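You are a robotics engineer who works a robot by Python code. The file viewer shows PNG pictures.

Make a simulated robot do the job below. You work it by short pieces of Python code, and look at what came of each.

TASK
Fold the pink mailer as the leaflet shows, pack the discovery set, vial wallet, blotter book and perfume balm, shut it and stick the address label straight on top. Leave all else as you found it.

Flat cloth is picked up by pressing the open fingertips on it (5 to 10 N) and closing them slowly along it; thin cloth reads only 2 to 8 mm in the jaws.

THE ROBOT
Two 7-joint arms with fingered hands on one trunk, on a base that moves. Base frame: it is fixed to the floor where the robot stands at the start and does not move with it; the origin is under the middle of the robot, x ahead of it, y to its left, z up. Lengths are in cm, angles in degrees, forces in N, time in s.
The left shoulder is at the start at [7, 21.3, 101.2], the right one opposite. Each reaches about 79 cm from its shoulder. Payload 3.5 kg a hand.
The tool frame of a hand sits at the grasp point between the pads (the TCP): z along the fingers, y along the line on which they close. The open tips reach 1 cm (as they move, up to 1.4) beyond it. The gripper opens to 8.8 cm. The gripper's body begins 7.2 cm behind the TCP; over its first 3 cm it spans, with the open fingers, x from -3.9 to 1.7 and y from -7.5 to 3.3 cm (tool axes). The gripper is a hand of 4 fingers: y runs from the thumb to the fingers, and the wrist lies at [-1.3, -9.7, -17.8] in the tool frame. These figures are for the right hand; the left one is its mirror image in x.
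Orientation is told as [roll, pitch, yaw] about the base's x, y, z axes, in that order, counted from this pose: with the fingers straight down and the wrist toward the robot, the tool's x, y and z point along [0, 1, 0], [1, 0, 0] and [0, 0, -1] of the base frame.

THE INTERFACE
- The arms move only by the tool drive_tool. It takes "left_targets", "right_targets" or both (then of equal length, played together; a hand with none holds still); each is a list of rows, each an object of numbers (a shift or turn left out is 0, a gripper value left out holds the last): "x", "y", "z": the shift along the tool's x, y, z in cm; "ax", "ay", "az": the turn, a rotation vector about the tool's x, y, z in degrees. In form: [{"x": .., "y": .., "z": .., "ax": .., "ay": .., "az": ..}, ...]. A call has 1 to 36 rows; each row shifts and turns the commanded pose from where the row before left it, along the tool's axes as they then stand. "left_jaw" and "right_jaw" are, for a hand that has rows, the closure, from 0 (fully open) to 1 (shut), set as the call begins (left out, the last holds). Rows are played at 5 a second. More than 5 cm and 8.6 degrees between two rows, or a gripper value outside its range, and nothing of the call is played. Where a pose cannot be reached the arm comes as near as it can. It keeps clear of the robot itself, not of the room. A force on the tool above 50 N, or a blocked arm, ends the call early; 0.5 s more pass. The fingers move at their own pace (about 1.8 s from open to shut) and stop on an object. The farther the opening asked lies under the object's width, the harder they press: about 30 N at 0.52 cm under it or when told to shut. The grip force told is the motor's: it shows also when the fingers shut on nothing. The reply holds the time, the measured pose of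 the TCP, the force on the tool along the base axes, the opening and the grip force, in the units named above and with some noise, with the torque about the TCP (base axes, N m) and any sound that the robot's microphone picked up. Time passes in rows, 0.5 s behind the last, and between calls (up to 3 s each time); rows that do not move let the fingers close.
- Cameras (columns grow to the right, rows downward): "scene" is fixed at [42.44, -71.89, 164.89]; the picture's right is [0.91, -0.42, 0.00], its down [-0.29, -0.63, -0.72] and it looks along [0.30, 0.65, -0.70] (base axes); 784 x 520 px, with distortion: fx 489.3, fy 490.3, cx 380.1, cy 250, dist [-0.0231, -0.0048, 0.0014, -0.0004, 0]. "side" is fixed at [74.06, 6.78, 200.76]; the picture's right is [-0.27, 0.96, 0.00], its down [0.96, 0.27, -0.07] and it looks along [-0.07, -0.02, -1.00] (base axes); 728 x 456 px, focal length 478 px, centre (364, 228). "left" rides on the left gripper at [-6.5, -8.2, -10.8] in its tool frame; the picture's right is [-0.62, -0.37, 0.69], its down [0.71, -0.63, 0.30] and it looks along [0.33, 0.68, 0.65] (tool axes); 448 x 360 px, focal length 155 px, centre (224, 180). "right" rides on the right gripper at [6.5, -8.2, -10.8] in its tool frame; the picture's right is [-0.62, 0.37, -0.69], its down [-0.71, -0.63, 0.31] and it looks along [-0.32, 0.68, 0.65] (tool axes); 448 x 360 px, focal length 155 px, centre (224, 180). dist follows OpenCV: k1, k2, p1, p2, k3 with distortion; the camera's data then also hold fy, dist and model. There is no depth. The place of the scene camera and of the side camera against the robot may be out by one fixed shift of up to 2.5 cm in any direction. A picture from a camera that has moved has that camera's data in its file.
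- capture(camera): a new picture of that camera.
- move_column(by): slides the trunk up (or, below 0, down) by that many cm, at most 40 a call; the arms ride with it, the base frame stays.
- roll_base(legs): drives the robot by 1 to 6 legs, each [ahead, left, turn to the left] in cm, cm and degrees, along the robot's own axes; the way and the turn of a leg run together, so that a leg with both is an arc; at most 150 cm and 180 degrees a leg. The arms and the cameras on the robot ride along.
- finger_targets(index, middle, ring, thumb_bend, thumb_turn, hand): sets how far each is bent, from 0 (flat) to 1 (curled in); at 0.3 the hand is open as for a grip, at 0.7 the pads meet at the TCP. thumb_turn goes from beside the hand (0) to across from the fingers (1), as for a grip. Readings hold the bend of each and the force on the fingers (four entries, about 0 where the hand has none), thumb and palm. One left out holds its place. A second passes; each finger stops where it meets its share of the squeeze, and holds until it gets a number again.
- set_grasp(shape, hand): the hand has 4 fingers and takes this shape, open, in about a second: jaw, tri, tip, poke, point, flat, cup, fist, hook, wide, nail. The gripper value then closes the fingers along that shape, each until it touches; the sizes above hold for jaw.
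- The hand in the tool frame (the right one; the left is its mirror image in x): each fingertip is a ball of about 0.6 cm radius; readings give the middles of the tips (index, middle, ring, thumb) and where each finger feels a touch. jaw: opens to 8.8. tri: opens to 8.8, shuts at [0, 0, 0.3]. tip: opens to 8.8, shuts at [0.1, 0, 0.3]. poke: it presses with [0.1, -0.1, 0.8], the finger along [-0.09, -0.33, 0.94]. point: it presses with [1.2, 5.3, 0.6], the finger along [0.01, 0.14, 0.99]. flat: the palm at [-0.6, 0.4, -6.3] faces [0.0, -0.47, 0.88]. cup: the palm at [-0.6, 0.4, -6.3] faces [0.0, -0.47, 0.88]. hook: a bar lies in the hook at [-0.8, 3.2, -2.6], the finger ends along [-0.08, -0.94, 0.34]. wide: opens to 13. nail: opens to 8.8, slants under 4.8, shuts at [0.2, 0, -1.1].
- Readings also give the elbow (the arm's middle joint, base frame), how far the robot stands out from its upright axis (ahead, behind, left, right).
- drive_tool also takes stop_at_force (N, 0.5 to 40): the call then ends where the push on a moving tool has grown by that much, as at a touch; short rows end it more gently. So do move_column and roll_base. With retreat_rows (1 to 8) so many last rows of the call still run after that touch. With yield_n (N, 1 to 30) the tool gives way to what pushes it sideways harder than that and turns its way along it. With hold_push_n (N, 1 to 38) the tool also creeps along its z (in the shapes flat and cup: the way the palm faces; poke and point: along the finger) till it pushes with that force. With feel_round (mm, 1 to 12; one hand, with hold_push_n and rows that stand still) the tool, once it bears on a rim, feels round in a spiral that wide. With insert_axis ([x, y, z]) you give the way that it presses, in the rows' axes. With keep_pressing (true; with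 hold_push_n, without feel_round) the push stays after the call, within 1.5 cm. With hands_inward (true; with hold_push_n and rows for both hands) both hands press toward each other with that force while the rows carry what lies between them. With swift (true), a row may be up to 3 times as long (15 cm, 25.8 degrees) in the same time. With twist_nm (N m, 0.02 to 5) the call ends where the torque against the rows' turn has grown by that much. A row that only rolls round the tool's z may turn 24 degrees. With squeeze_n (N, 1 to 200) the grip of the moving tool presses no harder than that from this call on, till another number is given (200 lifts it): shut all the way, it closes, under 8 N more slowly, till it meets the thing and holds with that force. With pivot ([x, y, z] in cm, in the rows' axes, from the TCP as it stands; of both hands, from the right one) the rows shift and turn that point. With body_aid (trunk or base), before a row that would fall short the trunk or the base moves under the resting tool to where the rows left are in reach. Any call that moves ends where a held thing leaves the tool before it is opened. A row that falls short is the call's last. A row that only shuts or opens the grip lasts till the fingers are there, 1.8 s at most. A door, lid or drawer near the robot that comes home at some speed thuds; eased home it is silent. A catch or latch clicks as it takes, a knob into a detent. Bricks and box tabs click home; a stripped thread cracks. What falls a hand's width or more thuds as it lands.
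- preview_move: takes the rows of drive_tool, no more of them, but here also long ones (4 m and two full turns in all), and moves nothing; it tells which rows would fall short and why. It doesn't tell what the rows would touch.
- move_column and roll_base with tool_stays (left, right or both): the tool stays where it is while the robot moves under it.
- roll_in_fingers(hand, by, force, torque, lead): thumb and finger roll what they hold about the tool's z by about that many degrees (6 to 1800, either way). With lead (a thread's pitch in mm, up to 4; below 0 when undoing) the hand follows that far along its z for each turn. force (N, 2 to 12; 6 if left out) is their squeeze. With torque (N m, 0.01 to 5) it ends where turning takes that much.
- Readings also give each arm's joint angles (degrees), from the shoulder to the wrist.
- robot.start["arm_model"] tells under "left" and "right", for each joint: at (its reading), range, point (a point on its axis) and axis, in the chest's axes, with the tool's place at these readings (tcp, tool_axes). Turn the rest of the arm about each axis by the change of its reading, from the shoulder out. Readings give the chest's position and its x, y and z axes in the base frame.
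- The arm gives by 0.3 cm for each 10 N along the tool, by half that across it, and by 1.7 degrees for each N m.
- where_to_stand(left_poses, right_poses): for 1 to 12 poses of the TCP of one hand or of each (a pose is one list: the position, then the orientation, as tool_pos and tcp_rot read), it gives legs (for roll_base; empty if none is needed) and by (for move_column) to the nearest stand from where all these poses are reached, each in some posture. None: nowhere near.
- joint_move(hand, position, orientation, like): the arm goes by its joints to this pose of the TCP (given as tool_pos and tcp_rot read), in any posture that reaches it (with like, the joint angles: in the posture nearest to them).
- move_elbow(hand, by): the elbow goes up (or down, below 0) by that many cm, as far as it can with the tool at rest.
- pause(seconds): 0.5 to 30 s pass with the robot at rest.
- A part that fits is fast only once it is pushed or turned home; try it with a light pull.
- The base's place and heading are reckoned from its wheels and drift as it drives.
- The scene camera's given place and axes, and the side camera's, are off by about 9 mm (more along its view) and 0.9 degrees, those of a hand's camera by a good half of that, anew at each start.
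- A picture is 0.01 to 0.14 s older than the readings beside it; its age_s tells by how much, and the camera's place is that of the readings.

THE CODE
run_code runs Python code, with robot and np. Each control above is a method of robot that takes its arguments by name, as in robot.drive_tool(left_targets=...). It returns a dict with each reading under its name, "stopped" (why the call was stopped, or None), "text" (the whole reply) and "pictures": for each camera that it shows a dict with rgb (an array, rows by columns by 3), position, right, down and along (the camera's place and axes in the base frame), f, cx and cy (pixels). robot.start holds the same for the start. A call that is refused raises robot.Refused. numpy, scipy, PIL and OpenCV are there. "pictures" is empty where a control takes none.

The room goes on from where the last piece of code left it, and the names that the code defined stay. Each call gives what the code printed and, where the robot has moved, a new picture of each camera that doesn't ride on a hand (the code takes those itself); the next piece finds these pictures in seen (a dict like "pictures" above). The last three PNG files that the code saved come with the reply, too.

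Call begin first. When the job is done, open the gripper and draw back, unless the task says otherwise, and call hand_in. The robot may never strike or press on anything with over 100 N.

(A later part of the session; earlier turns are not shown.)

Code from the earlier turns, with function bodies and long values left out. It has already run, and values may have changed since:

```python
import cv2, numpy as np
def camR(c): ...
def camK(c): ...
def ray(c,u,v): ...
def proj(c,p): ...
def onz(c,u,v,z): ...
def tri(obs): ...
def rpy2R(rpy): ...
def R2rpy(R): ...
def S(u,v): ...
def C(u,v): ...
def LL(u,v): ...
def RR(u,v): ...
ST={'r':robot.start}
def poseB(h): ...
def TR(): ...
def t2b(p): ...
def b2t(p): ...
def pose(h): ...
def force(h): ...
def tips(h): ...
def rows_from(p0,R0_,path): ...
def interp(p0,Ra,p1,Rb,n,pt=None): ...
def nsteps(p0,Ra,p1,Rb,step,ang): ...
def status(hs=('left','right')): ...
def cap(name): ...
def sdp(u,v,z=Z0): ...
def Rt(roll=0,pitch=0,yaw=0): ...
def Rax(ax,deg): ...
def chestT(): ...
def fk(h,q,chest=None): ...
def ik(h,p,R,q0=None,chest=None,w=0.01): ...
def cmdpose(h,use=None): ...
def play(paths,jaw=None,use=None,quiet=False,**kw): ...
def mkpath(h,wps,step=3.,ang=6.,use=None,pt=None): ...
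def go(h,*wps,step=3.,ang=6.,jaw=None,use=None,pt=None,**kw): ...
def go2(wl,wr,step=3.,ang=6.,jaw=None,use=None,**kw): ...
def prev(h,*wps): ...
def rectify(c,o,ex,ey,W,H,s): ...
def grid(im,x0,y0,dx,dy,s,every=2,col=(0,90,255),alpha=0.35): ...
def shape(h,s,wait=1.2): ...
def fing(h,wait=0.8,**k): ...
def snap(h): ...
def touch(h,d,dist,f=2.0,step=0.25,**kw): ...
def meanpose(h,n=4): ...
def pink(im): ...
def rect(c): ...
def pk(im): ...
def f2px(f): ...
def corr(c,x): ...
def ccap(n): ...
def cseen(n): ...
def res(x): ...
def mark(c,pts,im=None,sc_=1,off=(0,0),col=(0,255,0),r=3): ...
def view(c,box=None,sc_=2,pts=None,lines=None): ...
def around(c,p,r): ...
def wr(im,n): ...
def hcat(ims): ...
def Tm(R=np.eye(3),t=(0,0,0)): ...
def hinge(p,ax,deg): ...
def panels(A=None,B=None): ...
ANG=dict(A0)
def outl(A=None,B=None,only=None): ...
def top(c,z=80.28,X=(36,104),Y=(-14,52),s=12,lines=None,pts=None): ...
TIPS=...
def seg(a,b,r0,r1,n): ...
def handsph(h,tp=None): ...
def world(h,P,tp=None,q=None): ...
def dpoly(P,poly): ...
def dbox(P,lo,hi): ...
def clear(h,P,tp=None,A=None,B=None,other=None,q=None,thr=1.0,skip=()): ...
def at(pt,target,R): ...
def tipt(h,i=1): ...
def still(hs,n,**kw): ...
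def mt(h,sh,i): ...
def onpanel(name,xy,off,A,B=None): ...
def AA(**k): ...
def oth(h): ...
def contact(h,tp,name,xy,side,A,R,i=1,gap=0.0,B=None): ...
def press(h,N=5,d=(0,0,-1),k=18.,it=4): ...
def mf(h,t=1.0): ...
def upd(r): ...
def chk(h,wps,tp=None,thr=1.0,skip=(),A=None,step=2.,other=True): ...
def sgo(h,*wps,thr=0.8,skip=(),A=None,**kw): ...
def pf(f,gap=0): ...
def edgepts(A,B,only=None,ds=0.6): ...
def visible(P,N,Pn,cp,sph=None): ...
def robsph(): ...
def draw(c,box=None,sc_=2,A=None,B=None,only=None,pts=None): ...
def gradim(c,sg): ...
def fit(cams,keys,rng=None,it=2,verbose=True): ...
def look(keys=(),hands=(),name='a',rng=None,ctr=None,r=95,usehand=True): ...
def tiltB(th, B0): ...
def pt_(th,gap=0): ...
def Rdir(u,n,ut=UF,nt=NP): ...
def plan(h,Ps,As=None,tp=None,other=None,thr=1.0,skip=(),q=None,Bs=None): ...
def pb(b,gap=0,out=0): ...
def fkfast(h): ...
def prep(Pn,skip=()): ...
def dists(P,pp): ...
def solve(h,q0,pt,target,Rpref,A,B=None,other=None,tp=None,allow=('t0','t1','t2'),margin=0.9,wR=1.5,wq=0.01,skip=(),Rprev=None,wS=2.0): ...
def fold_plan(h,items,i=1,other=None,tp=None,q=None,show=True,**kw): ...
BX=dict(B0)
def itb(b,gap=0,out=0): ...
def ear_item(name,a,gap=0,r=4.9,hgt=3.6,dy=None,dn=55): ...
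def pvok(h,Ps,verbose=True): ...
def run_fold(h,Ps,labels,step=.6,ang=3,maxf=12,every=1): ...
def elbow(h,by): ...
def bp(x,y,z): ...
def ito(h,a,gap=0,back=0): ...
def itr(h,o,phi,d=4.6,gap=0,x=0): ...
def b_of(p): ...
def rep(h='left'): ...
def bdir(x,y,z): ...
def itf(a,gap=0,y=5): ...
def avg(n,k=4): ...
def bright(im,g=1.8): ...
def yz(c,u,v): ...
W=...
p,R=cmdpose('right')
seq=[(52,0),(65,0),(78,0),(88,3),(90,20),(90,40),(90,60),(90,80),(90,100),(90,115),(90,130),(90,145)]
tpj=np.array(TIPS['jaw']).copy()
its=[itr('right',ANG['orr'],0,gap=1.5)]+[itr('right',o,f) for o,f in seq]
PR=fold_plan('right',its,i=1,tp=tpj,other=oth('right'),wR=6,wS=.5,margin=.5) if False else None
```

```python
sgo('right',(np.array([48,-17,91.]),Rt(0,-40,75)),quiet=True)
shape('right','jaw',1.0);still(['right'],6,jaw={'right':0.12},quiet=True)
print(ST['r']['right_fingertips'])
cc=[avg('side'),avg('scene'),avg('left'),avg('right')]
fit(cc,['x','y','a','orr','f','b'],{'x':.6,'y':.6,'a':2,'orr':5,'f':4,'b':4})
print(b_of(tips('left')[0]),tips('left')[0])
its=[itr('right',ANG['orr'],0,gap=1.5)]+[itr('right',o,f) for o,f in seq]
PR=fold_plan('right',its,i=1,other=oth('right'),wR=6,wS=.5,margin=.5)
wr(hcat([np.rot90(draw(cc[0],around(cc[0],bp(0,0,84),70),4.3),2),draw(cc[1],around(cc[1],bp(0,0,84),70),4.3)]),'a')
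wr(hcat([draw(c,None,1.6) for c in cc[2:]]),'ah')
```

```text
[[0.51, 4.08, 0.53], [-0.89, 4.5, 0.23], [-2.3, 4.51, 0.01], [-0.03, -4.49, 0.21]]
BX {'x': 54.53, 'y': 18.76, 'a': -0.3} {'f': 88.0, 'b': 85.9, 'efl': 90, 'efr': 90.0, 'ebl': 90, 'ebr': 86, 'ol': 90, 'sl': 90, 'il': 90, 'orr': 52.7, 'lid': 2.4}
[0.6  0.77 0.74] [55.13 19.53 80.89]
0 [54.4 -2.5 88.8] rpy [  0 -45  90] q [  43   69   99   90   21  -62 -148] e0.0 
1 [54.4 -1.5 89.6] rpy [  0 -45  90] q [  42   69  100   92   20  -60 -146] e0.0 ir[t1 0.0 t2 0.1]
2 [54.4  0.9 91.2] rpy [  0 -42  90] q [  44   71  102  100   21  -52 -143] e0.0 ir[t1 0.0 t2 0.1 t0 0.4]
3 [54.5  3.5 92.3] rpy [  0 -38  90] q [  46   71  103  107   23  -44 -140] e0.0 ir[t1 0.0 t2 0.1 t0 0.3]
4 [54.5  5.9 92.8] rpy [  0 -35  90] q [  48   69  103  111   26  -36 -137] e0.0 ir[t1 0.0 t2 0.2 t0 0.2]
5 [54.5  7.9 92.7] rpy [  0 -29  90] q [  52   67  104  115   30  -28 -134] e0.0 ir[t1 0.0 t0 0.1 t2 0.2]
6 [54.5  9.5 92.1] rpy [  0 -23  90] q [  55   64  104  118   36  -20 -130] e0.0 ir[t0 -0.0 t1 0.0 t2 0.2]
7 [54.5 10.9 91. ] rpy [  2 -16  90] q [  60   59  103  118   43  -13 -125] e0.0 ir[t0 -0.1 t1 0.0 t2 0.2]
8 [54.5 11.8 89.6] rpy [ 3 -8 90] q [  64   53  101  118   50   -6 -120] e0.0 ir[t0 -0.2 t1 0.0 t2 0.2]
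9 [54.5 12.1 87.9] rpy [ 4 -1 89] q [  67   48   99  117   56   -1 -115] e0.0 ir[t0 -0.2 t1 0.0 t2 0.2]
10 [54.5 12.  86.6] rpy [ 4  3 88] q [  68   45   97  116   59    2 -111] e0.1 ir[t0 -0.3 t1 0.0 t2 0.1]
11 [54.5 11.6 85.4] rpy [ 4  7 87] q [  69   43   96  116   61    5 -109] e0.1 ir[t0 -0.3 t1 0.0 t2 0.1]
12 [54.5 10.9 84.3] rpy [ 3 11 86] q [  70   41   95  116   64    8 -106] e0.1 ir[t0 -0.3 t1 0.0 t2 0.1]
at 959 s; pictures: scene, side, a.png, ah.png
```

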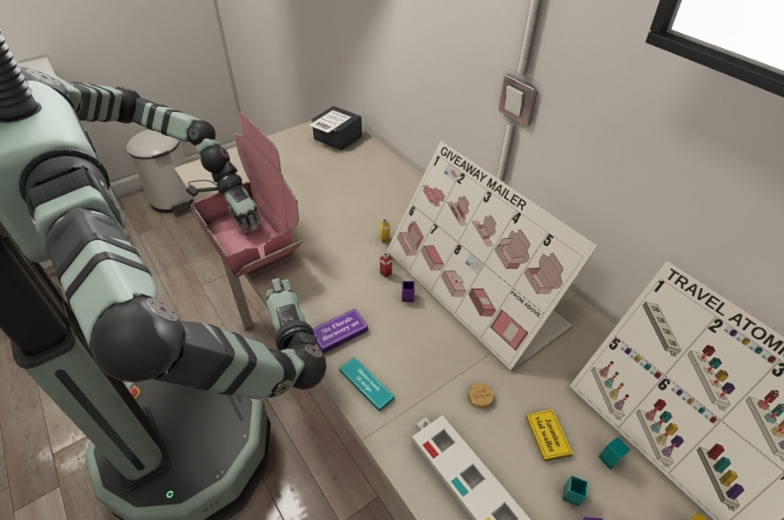

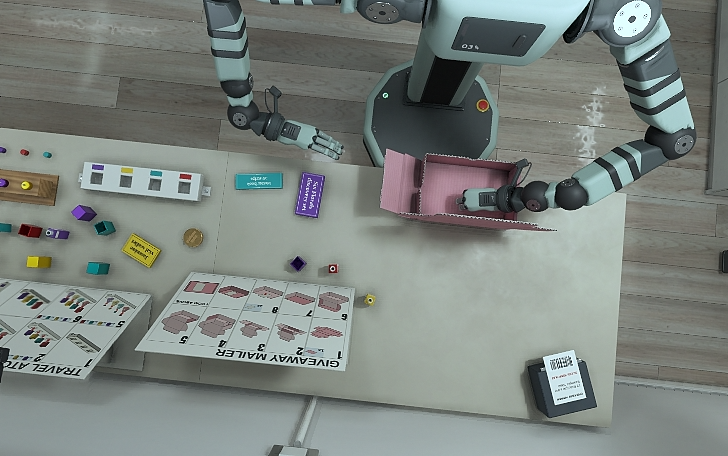

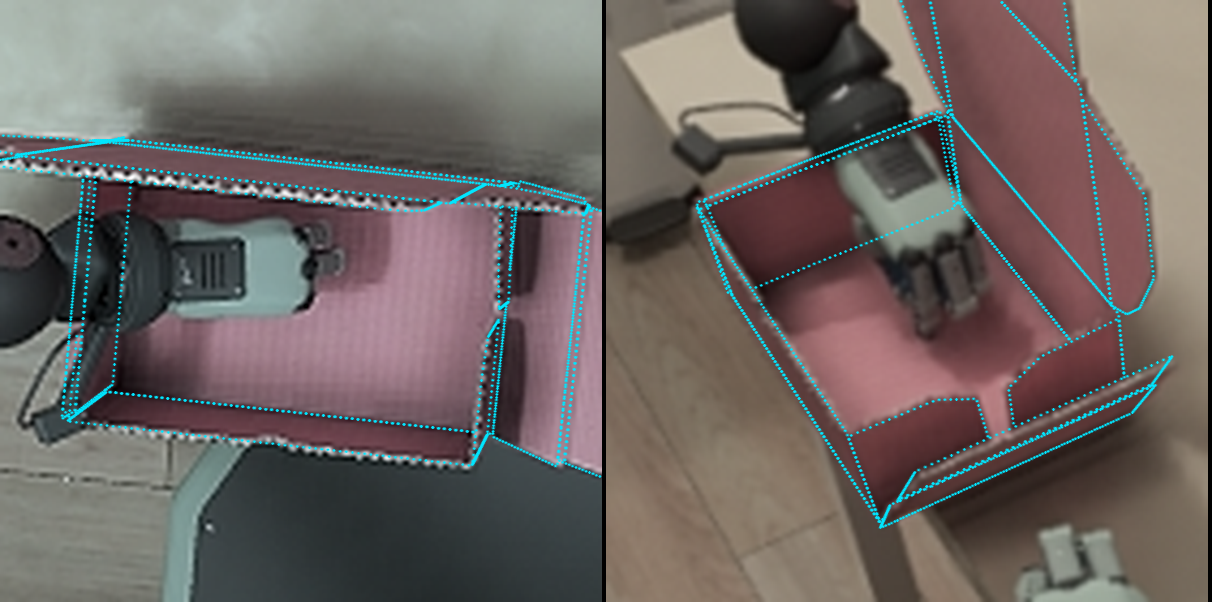

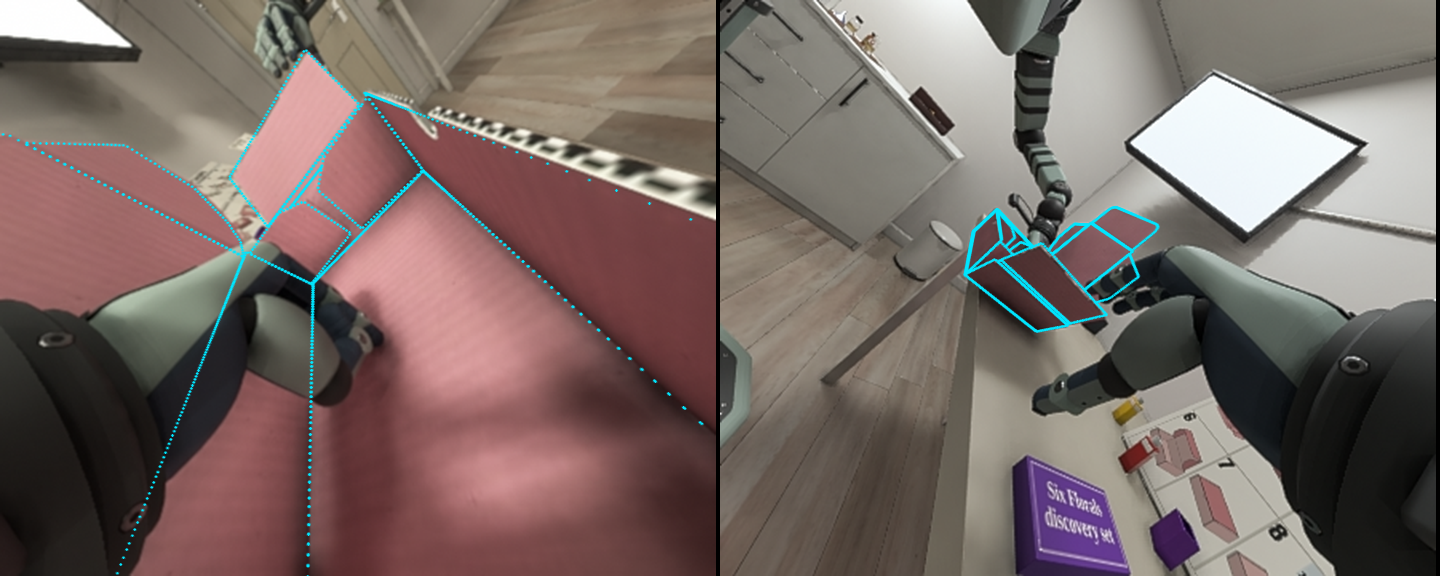

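```python
upd(robot.pause(seconds=1));print(ST['r']['right_fingertips'])
print(clear('left',pose('left'),thr=1.2))
PR=fold_plan('right',its,i=1,other=oth('right'),wR=6,wS=.5,margin=.5,show=False)
press('left',13)
W=[(PR[0][0]+[0,-4,1],PR[0][1]),PR[0]]
print(pvok('right',W+PR[1:]))
sgo('right',*W,step=2)
ok=run_fold('right',PR[1:9],seq[:8],maxf=10)
ANG.update(orr=90,sr=40,ir=40)
cs=look(['x','y','a'],['left'],name='a',rng={'x':.5,'y':.5,'a':1.5})
print(b_of(tips('left')[0]))
```

```text
[[0.51, 4.08, 0.53], [-0.89, 4.5, 0.23], [-2.3, 4.51, 0.01], [-0.03, -4.49, 0.21]]
base[t0 0.1] table[t0 0.4]
left press 9.8
True
right p [53.46 -5.69 85.86] rpy [ -0.1 -44.7  89.6] F [-0.1  0.6 -0.4] open 7.84 g 0.1 ff [0.0, 0.0, 0.0, 0.1, 0.1, 0.0] q [  34   68  112   90   31  -61 -154]
(52, 0) [-0.3  0.1 -0.5] [0.1, 0.2, 0.1, 0.0, 0.1, 0.1] other 9.8
(65, 0) [ 0.1 -0.1 -0.6] [0.1, 0.2, 0.1, 0.0, 0.0, 0.0] other 9.1
(78, 0) [-0.  -0.4 -0.3] [0.0, 0.5, 0.1, 0.0, 0.1, 0.0] other 10.2
(88, 3) [-0.5 -0.5  0.2] [0.1, 0.5, 0.0, 0.1, 0.0, 0.1] other 10.5
(90, 20) [-0.2 -2.2  0.2] [0.0, 1.9, 0.0, 0.0, 0.0, 0.0] other 11.9
(90, 40) [ 0.3 -2.2  0.7] [0.1, 2.5, 0.1, 0.0, 0.0, 0.0] other 10.6
(90, 60) [-0.1 -1.8  1.5] [0.0, 2.3, 0.0, 0.1, 0.0, 0.0] other 10.1
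(90, 80) [-0.2 -1.1  1.2] [0.0, 1.8, 0.1, 0.1, 0.0, 0.1] other 9.8
BX {'x': 54.56, 'y': 18.51, 'a': -0.2} {'f': 88.0, 'b': 85.9, 'efl': 90, 'efr': 90.0, 'ebl': 90, 'ebr': 86, 'ol': 90, 'sl': 90, 'il': 90, 'orr': 90, 'sr': 40, 'ir': 40, 'lid': 2.4}
[0.53 0.91 0.85]
at 978 s; pictures: scene, side, a.png, ah.png
```

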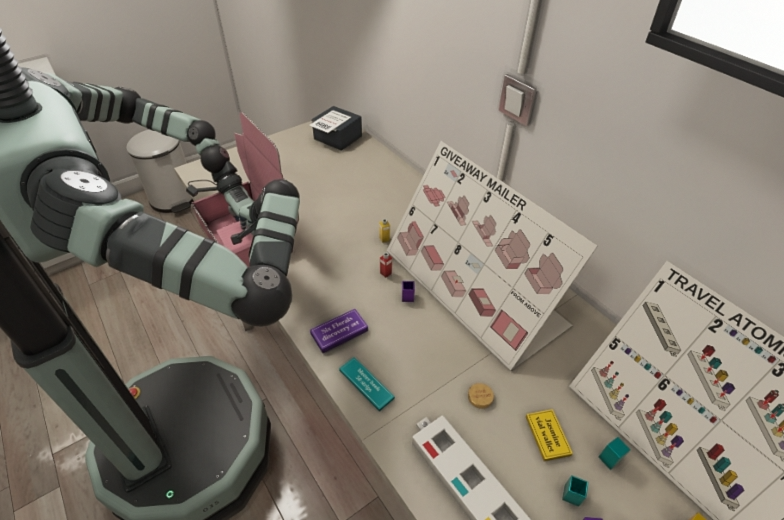

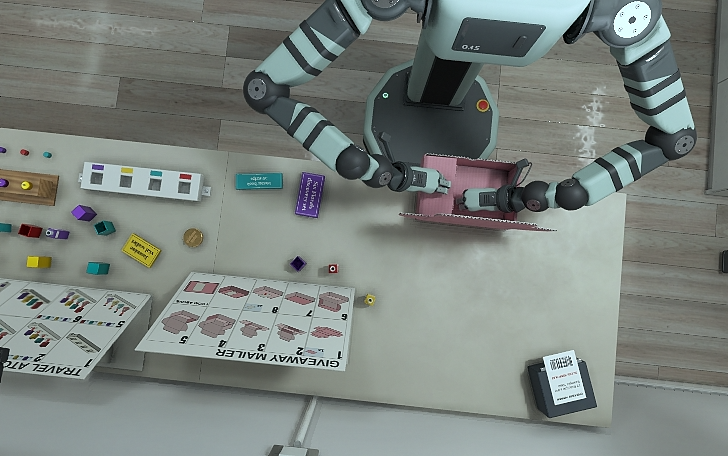

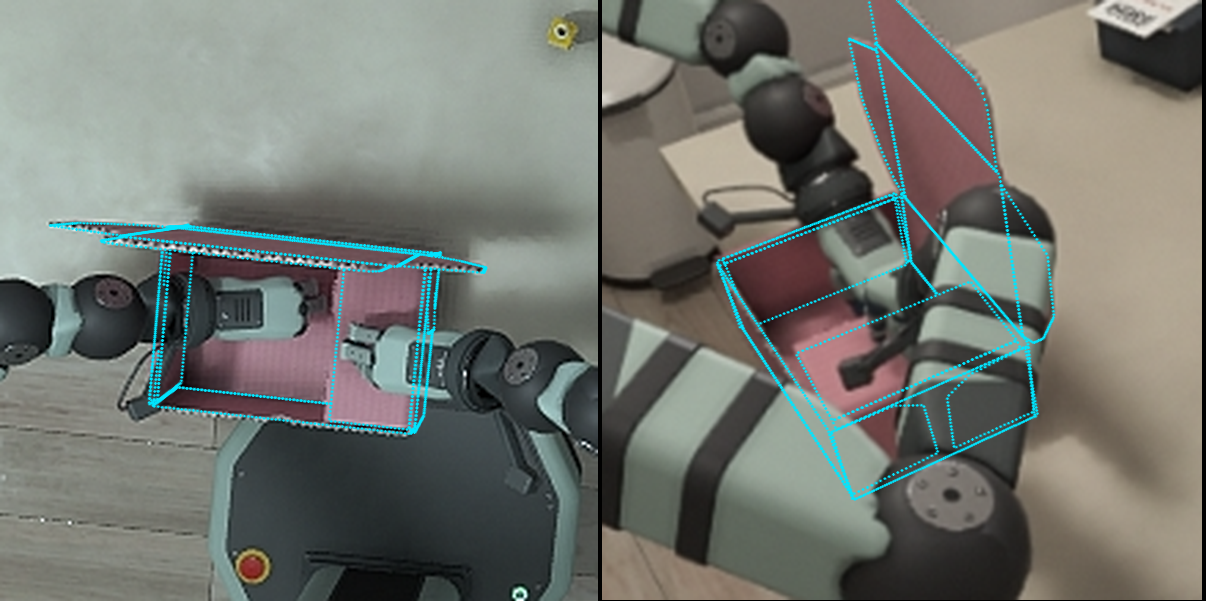

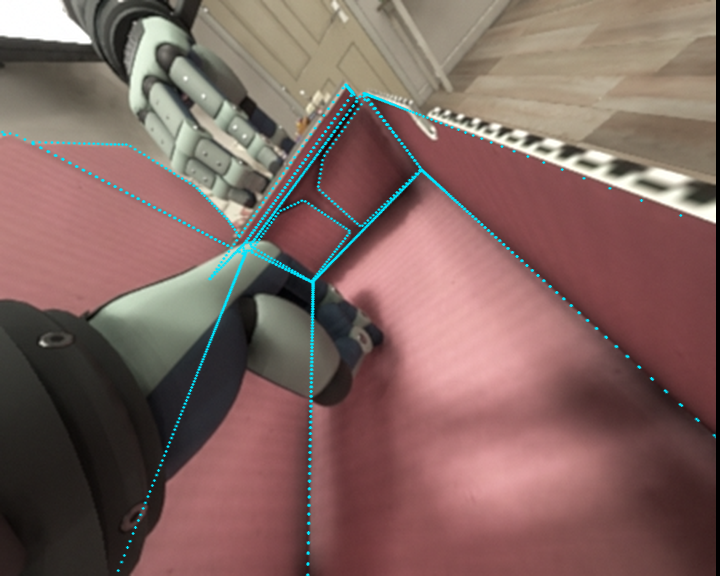

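```python
BX.update(x=54.55,y=18.65,a=-0.25)
ok=run_fold('right',PR[9:],seq[8:],maxf=8)
ANG.update(orr=90,sr=72.5,ir=72.5)
cs=look([],['left','right'],name='a')
rep('right');print(b_of(tips('left')[0]))
```

```text
(90, 100) [0.4 0.8 0.4] [0.0, 1.5, 0.0, 0.0, 0.0, 0.1] other 9.8
(90, 115) [-0.2  1.4 -0.2] [0.1, 1.3, 0.0, 0.0, 0.0, 0.0] other 12.5
(90, 130) [0.4 1.7 0.5] [0.0, 1.9, 0.0, 0.0, 0.0, 0.1] other 10.1
(90, 145) [-0.   2.   0.2] [0.0, 2.4, 0.0, 0.0, 0.1, 0.0] other 13.2
7.55 g 0.1 [0.0, 2.3, 0.1, 0.1, 0.0, 0.0] [-0.1  2.   1.2] [array([-7.54,  4.48]), array([-7.47,  4.35]), array([-16.23,   6.25])]
[0.74 0.04 0.77]
at 985 s; pictures: scene, side, a.png, ah.png
```

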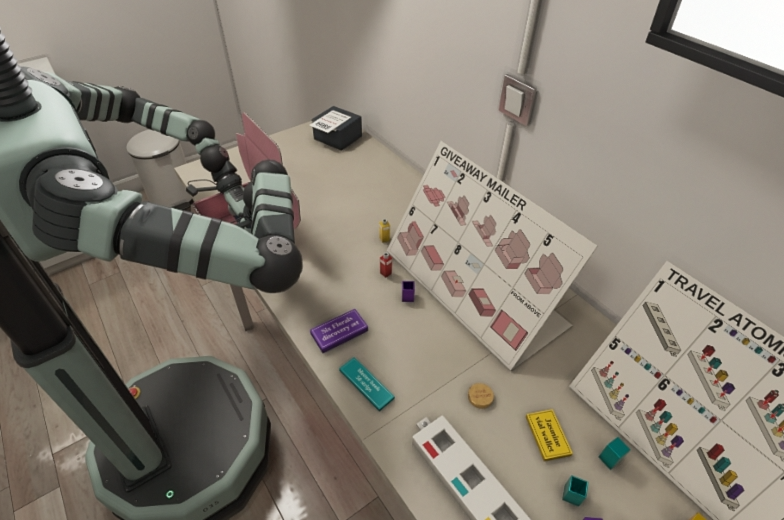

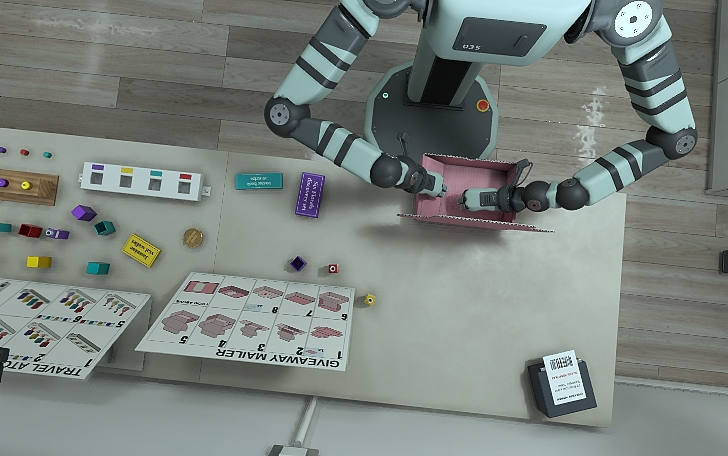

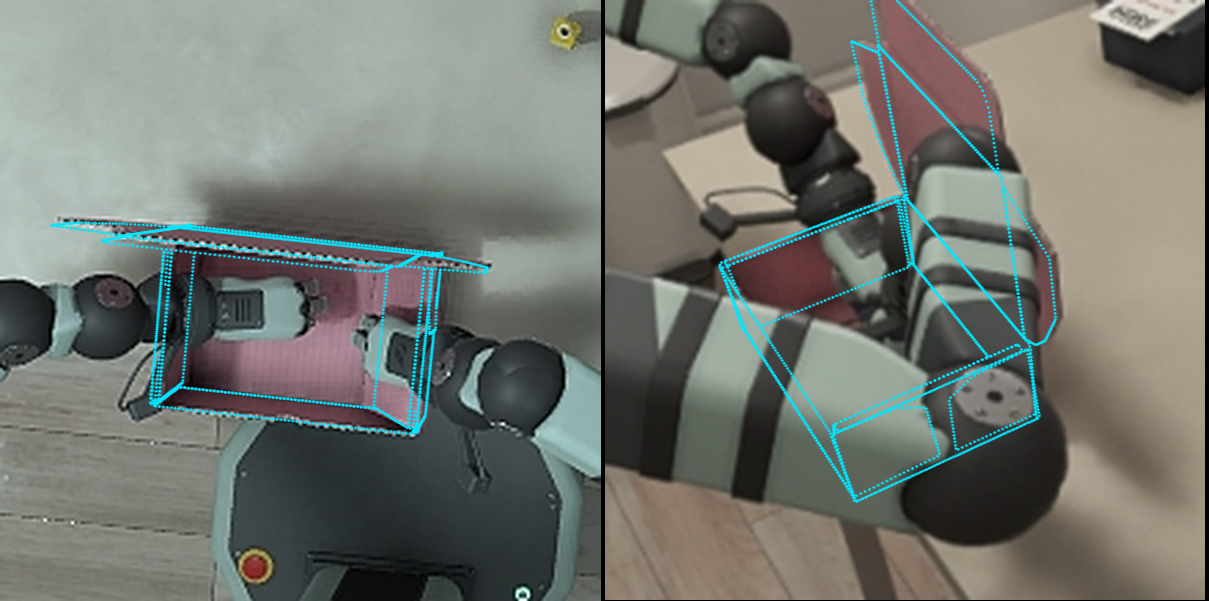

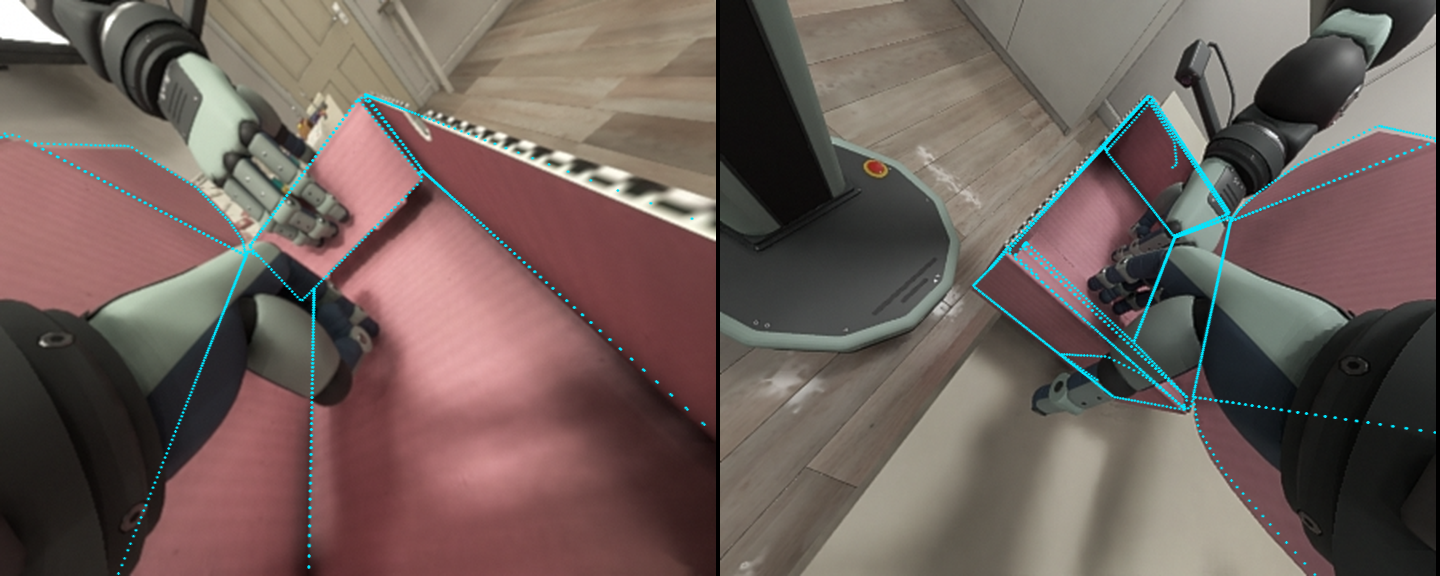

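```python
def ty(c): return np.interp(c,[0,.12,.2,.4,.55,.7,1],[5,4.5,4.1,3.2,2.6,1.9,0.6])
tg,_,_=itr('right',90,148,x=0.5)
print(b_of(tg))
for c,pit in [(0.24,9),(0.36,7),(0.48,5),(0.56,3)]:
    R=Rt(0,pit,90+BX['a'])
    P=at([-0.9,ty(c),0.3],tg,R)
    go('right',P,step=.3,ang=2,use=True,quiet=True)
    still(['right'],2,jaw={'right':c},squeeze_n=12,quiet=True)
    print(c,end=' ');rep('right')
print(b_of(tips('left')[0]),force('left'))
cs=look([],['left','right'],name='a')
```

```text
[ 0.5  -8.08  4.01]
0.24 6.6 g 0.0 [1.0, 0.8, 0.0, 0.0, 0.0, 0.0] [0.6 2.  0.1] [array([-7.82,  4.09]), array([-7.79,  4.09]), array([-15.7 ,   5.25])]
0.36 5.61 g 0.1 [0.9, 0.6, 0.0, 0.0, 0.0, 0.0] [0.8 0.9 1.8] [array([-8.19,  4.05]), array([-8.11,  4.17]), array([-14.85,   5.02])]
0.48 3.67 g 1.4 [0.4, 0.8, 0.4, 0.0, 1.1, 0.0] [-0.5  0.8 -0.1] [array([-8.59,  3.87]), array([-8.52,  3.95]), array([-13.36,   4.47])]
0.56 3.86 g 0.0 [0.6, 0.4, 0.3, 0.1, 0.3, 0.0] [0.7 0.1 1. ] [array([-8.25,  4.03]), array([-8.24,  4.  ]), array([-13.3 ,   4.29])]
[0.41 0.83 0.7 ] [-1.34 -0.68  9.2 ]
at 998 s; pictures: scene, side, a.png, ah.png
```

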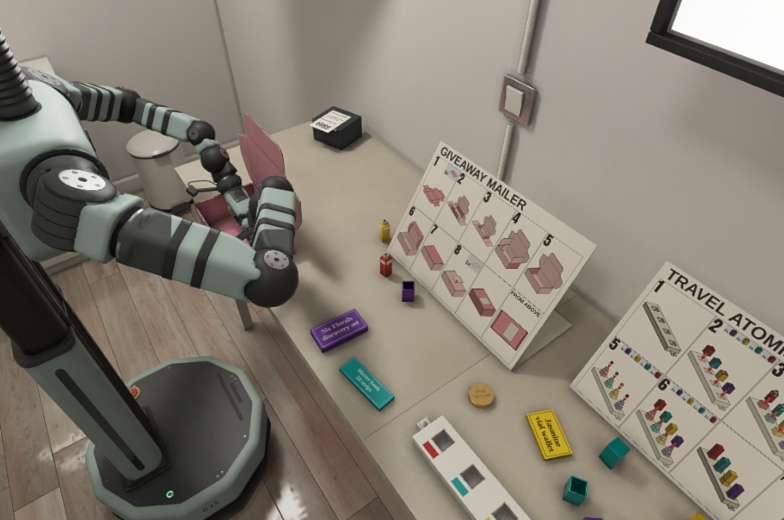

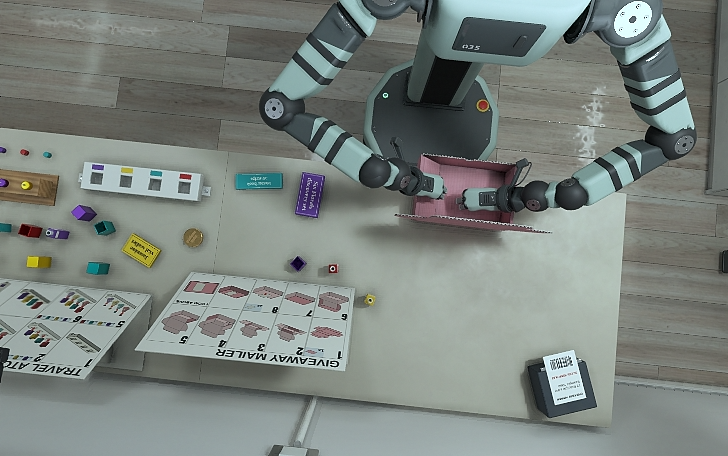

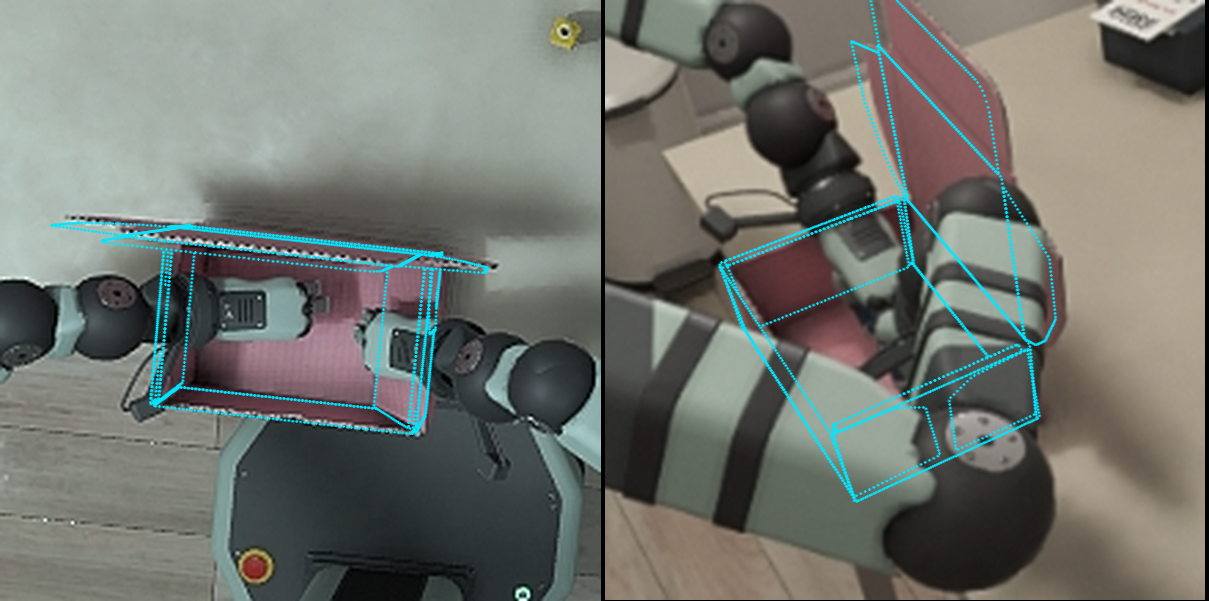

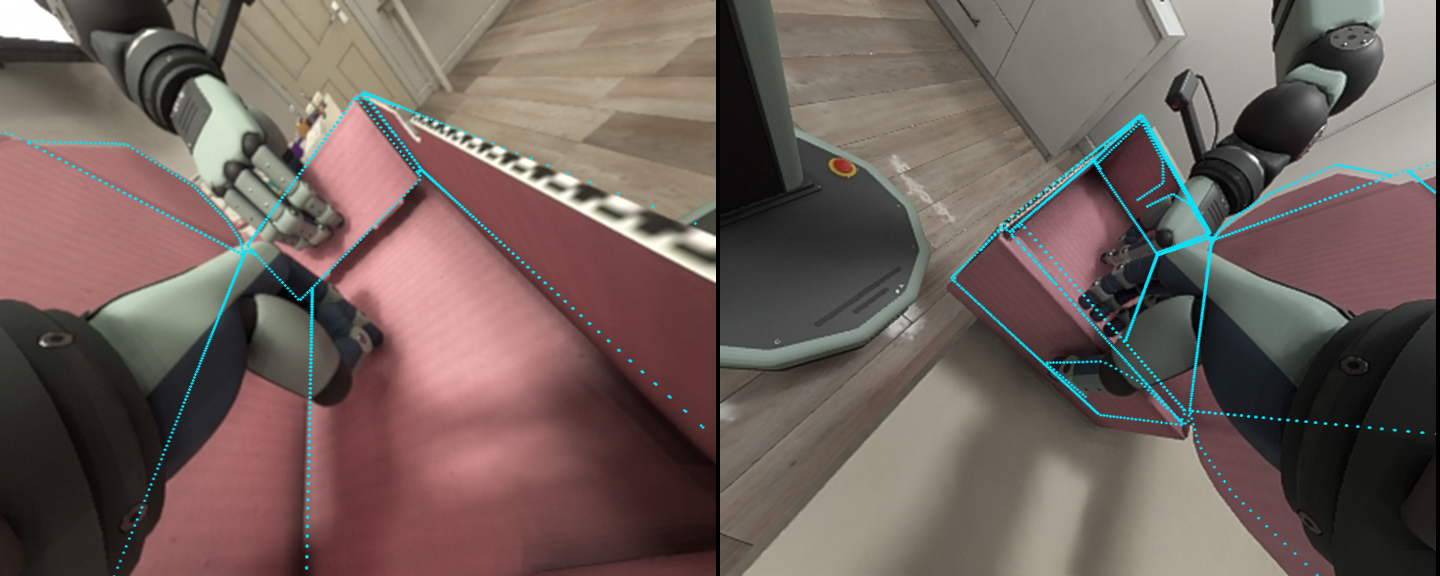

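```python
ANG.update(sr=74,ir=74)
cc=[avg('side'),avg('scene'),avg('left'),avg('right')]
fit(cc,['y','x','a','f','b'],{'x':.6,'y':1.0,'a':2,'f':4,'b':4})
rep('right')
for c in [0.63,0.70,0.76,0.82,0.88,0.93]:
    p,R=cmdpose('right',True)
    go('right',p+bdir(0,-0.22,-0.05),use=True,quiet=True,jaw=c,squeeze_n=12)
    still(['right'],2,quiet=True,use=True)
    print(c,end=' ');rep('right')
print(b_of(tips('left')[0]),force('left'))
ANG.update(sr=88,ir=88)
cs=look([],['left','right'],name='a')
```

```text
BX {'x': 54.91, 'y': 17.92, 'a': -0.52} {'f': 87.6, 'b': 85.5, 'efl': 90, 'efr': 90.0, 'ebl': 90, 'ebr': 86, 'ol': 90, 'sl': 90, 'il': 90, 'orr': 90, 'sr': 74, 'ir': 74, 'lid': 2.4}
3.82 g 0.0 [0.7, 0.4, 0.3, 0.0, 0.4, 0.1] [0.2 1.6 1.1] [array([-7.53,  4.04]), array([-7.51,  4.01]), array([-12.57,   4.3 ])]
0.63 3.22 g 0.7 [0.1, 0.0, 1.6, 0.1, 1.9, 0.0] [ 0.4 -1.5  2.4] [array([-7.92,  4.03]), array([-7.97,  4.01]), array([-12.51,   4.28])]
0.7 2.41 g 3.6 [1.7, 0.5, 0.0, 0.0, 5.7, 0.1] [ 0.5 -3.3  2.5] [array([-9.08,  3.8 ]), array([-8.95,  3.76]), array([-12.42,   4.16])]
0.76 2.09 g 2.9 [1.3, 0.1, 0.5, 0.0, 5.1, 0.0] [ 1.  -2.6  2.5] [array([-9.47,  3.85]), array([-9.37,  3.79]), array([-12.51,   4.05])]
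0.82 1.9 g 11.6 [5.7, 2.4, 1.1, 0.0, 9.9, 0.0] [-0.6 -0.8  2.5] [array([-9.45,  3.97]), array([-9.34,  3.95]), array([-12.33,   4.2 ])]
0.88 1.79 g 11.8 [7.2, 2.7, 1.2, 0.0, 9.4, 0.1] [-0.4  1.6  3.1] [array([-9.57,  3.91]), array([-9.53,  3.93]), array([-12.45,   4.09])]
0.93 1.97 g 12.1 [7.1, 3.4, 1.6, 0.0, 8.8, 0.0] [-0.8  2.9  1.9] [array([-9.73,  3.87]), array([-9.58,  3.93]), array([-12.5 ,   4.06])]
[0.18 1.81 0.83] [-0.69 -0.49  8.8 ]
at 1012 s; pictures: scene, side, a.png, ah.png
```

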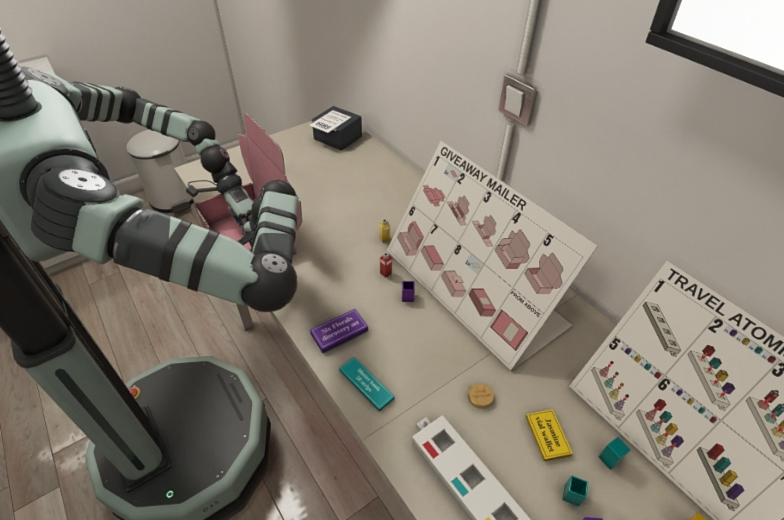

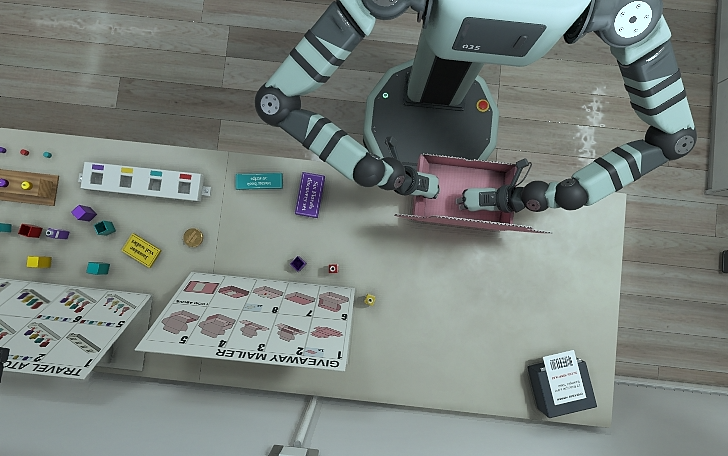

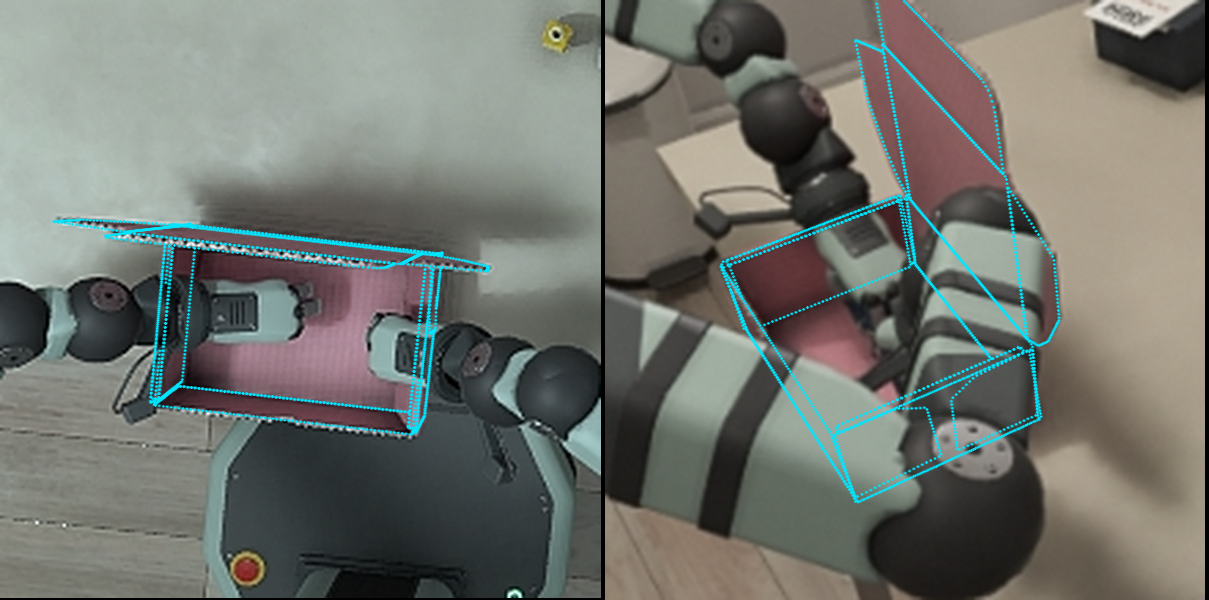

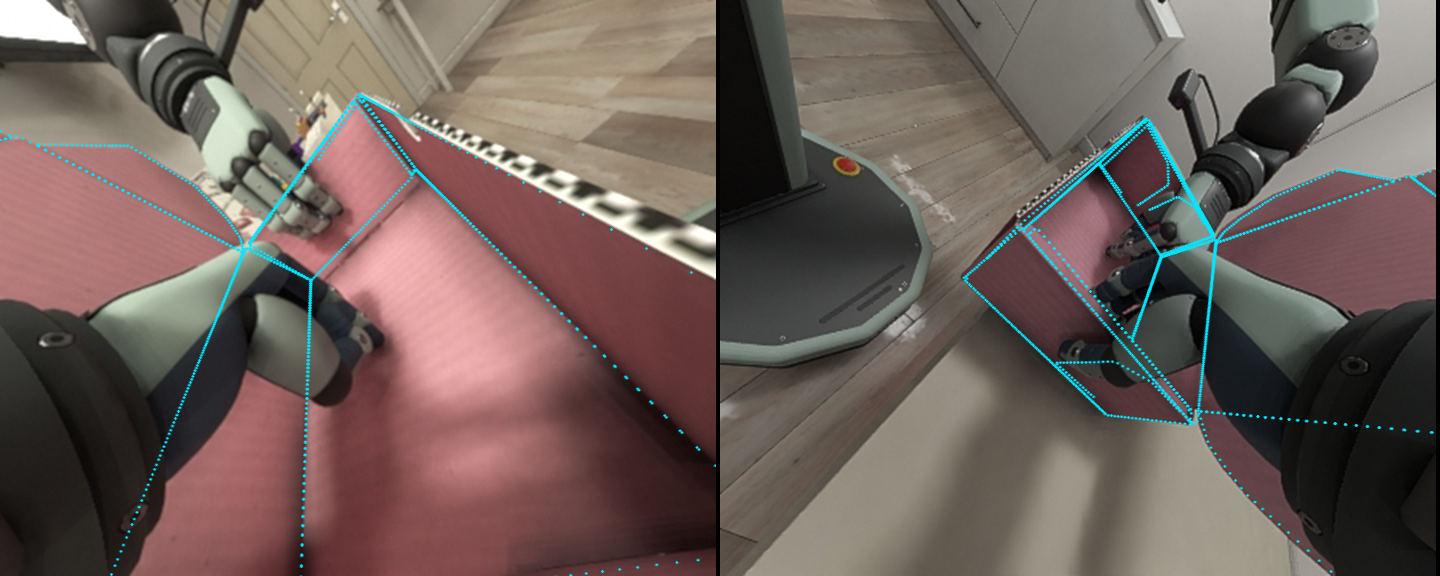

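```python
cl=avg('left',6);cr=avg('right',6)
wr(bright(view(cl,(140,30,310,200),6),1.4),'a')
wr(bright(view(cr,(130,50,330,290),4),1.5),'b')
```

```text
at 1012 s; pictures: a.png, b.png
```

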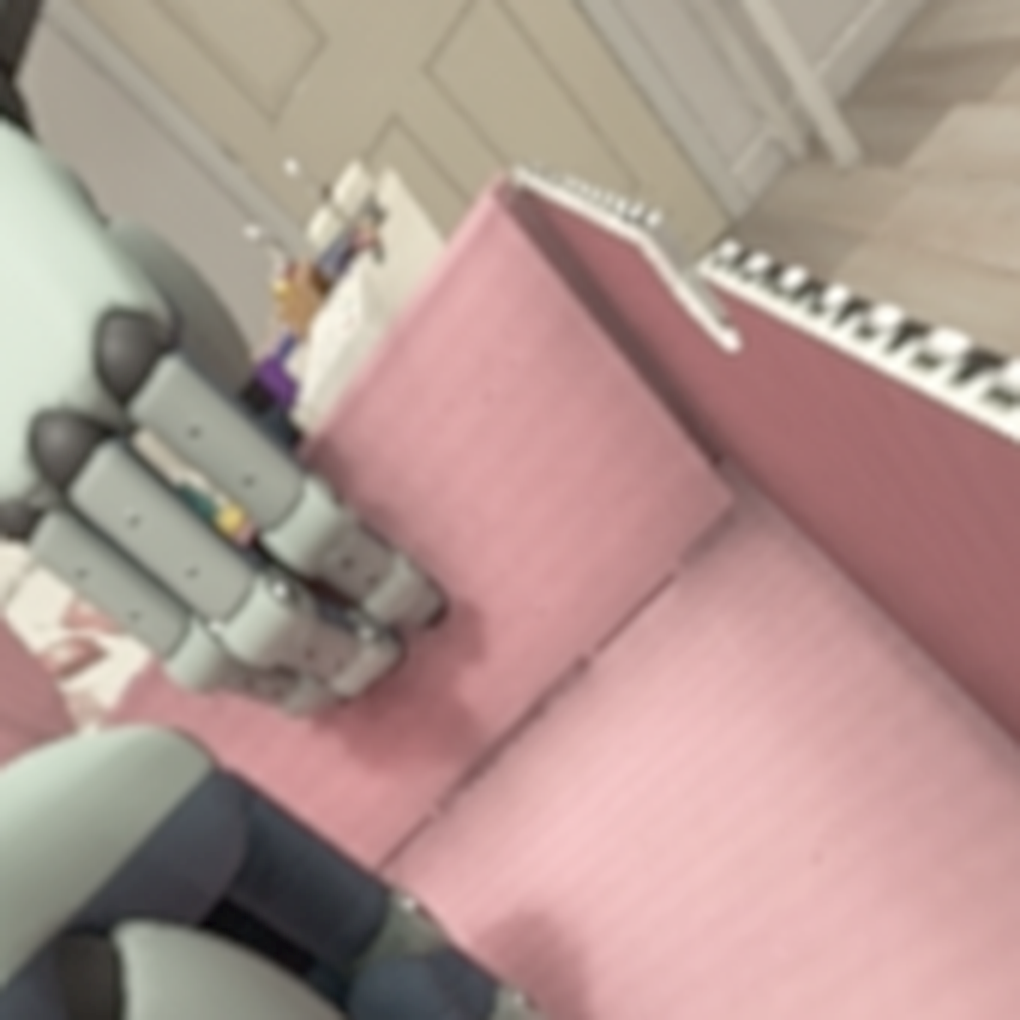

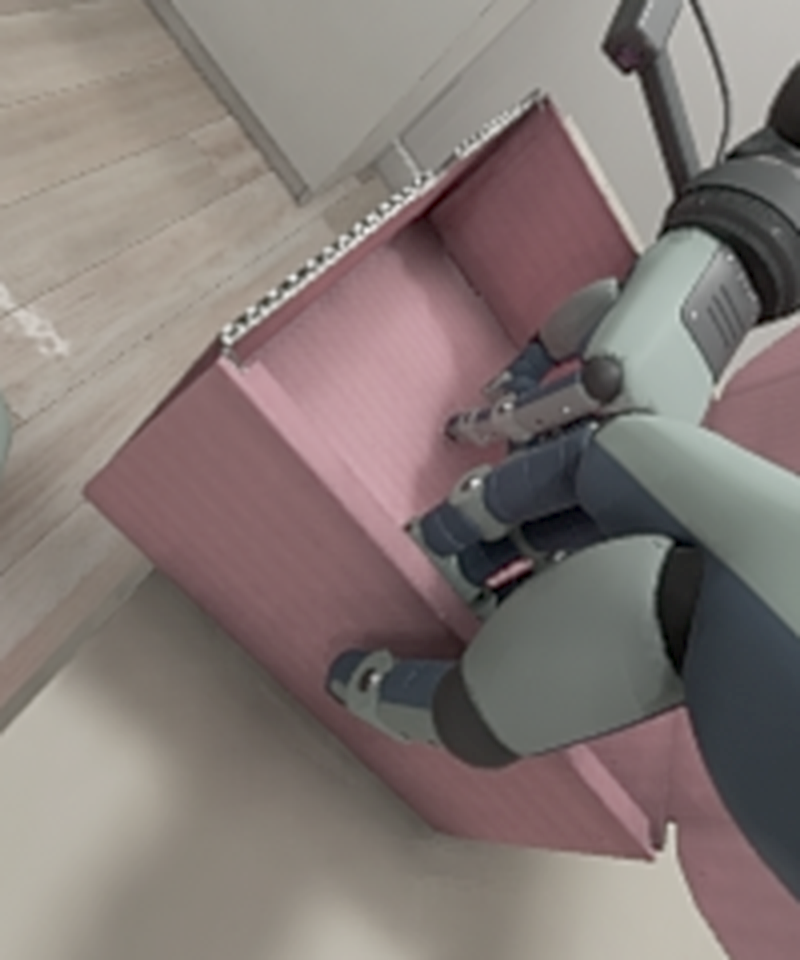

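```python
p,R=cmdpose('right',True);print(b_of(p))
R=Rt(0,1,90+BX['a'])
go('right',(bp(2.0,-10.65,84.3),R),jaw=0.70,use=True,quiet=True,step=.3);still(['right'],3,use=True,quiet=True);rep('right')
go('right',(bp(2.0,-10.65,82.4),R),use=True,quiet=True,step=.3);rep('right')
for c,y in [(0.76,-10.9),(0.82,-11.15),(0.88,-11.35),(0.95,-11.5)]:
    go('right',bp(2.0,y,82.4),use=True,quiet=True,jaw=c,squeeze_n=16)
    still(['right'],2,quiet=True,use=True)
    print(c,end=' ');rep('right')
cl=avg('left',4);cr=avg('right',4)
wr(hcat([bright(view(cl,(140,30,310,200),4.2),1.4),bright(view(cr,(130,50,330,290),3),1.5)]),'a')
```

```text
[ -0.72 -11.21   4.14]
2.85 g 6.0 [0.0, 0.6, 0.0, 0.0, 1.3, 0.1] [ 0.1 -0.6  0.7] [array([-9.01,  3.88]), array([-9.01,  3.89]), array([-13.14,   3.99])]
2.75 g 8.1 [0.2, 2.1, 0.1, 0.1, 1.0, 0.1] [0.3 0.9 1.6] [array([-8.79,  1.89]), array([-8.88,  1.95]), array([-12.73,   2.13])]
0.76 2.3 g 12.7 [5.8, 4.7, 1.1, 0.0, 9.4, 0.0] [-0.8  2.9  2.4] [array([-9.37,  1.87]), array([-9.16,  1.94]), array([-12.74,   2.03])]
0.82 2.06 g 15.7 [6.4, 5.3, 0.9, 0.0, 12.2, 0.1] [0.4 0.8 1. ] [array([-9.89,  2.04]), array([-9.78,  2.01]), array([-12.86,   2.08])]
0.88 2.02 g 16.1 [6.6, 5.4, 1.0, 0.1, 10.8, 0.1] [1.3 2.1 0.2] [array([-9.91,  1.9 ]), array([-9.8 ,  1.87]), array([-12.71,   1.96])]
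0.95 1.98 g 16.2 [6.6, 5.3, 0.9, 0.0, 10.1, 0.0] [1.  2.6 0.8] [array([-10.18,   1.95]), array([-10.07,   1.92]), array([-12.95,   2.03])]
at 1028 s; pictures: scene, side, a.png
```

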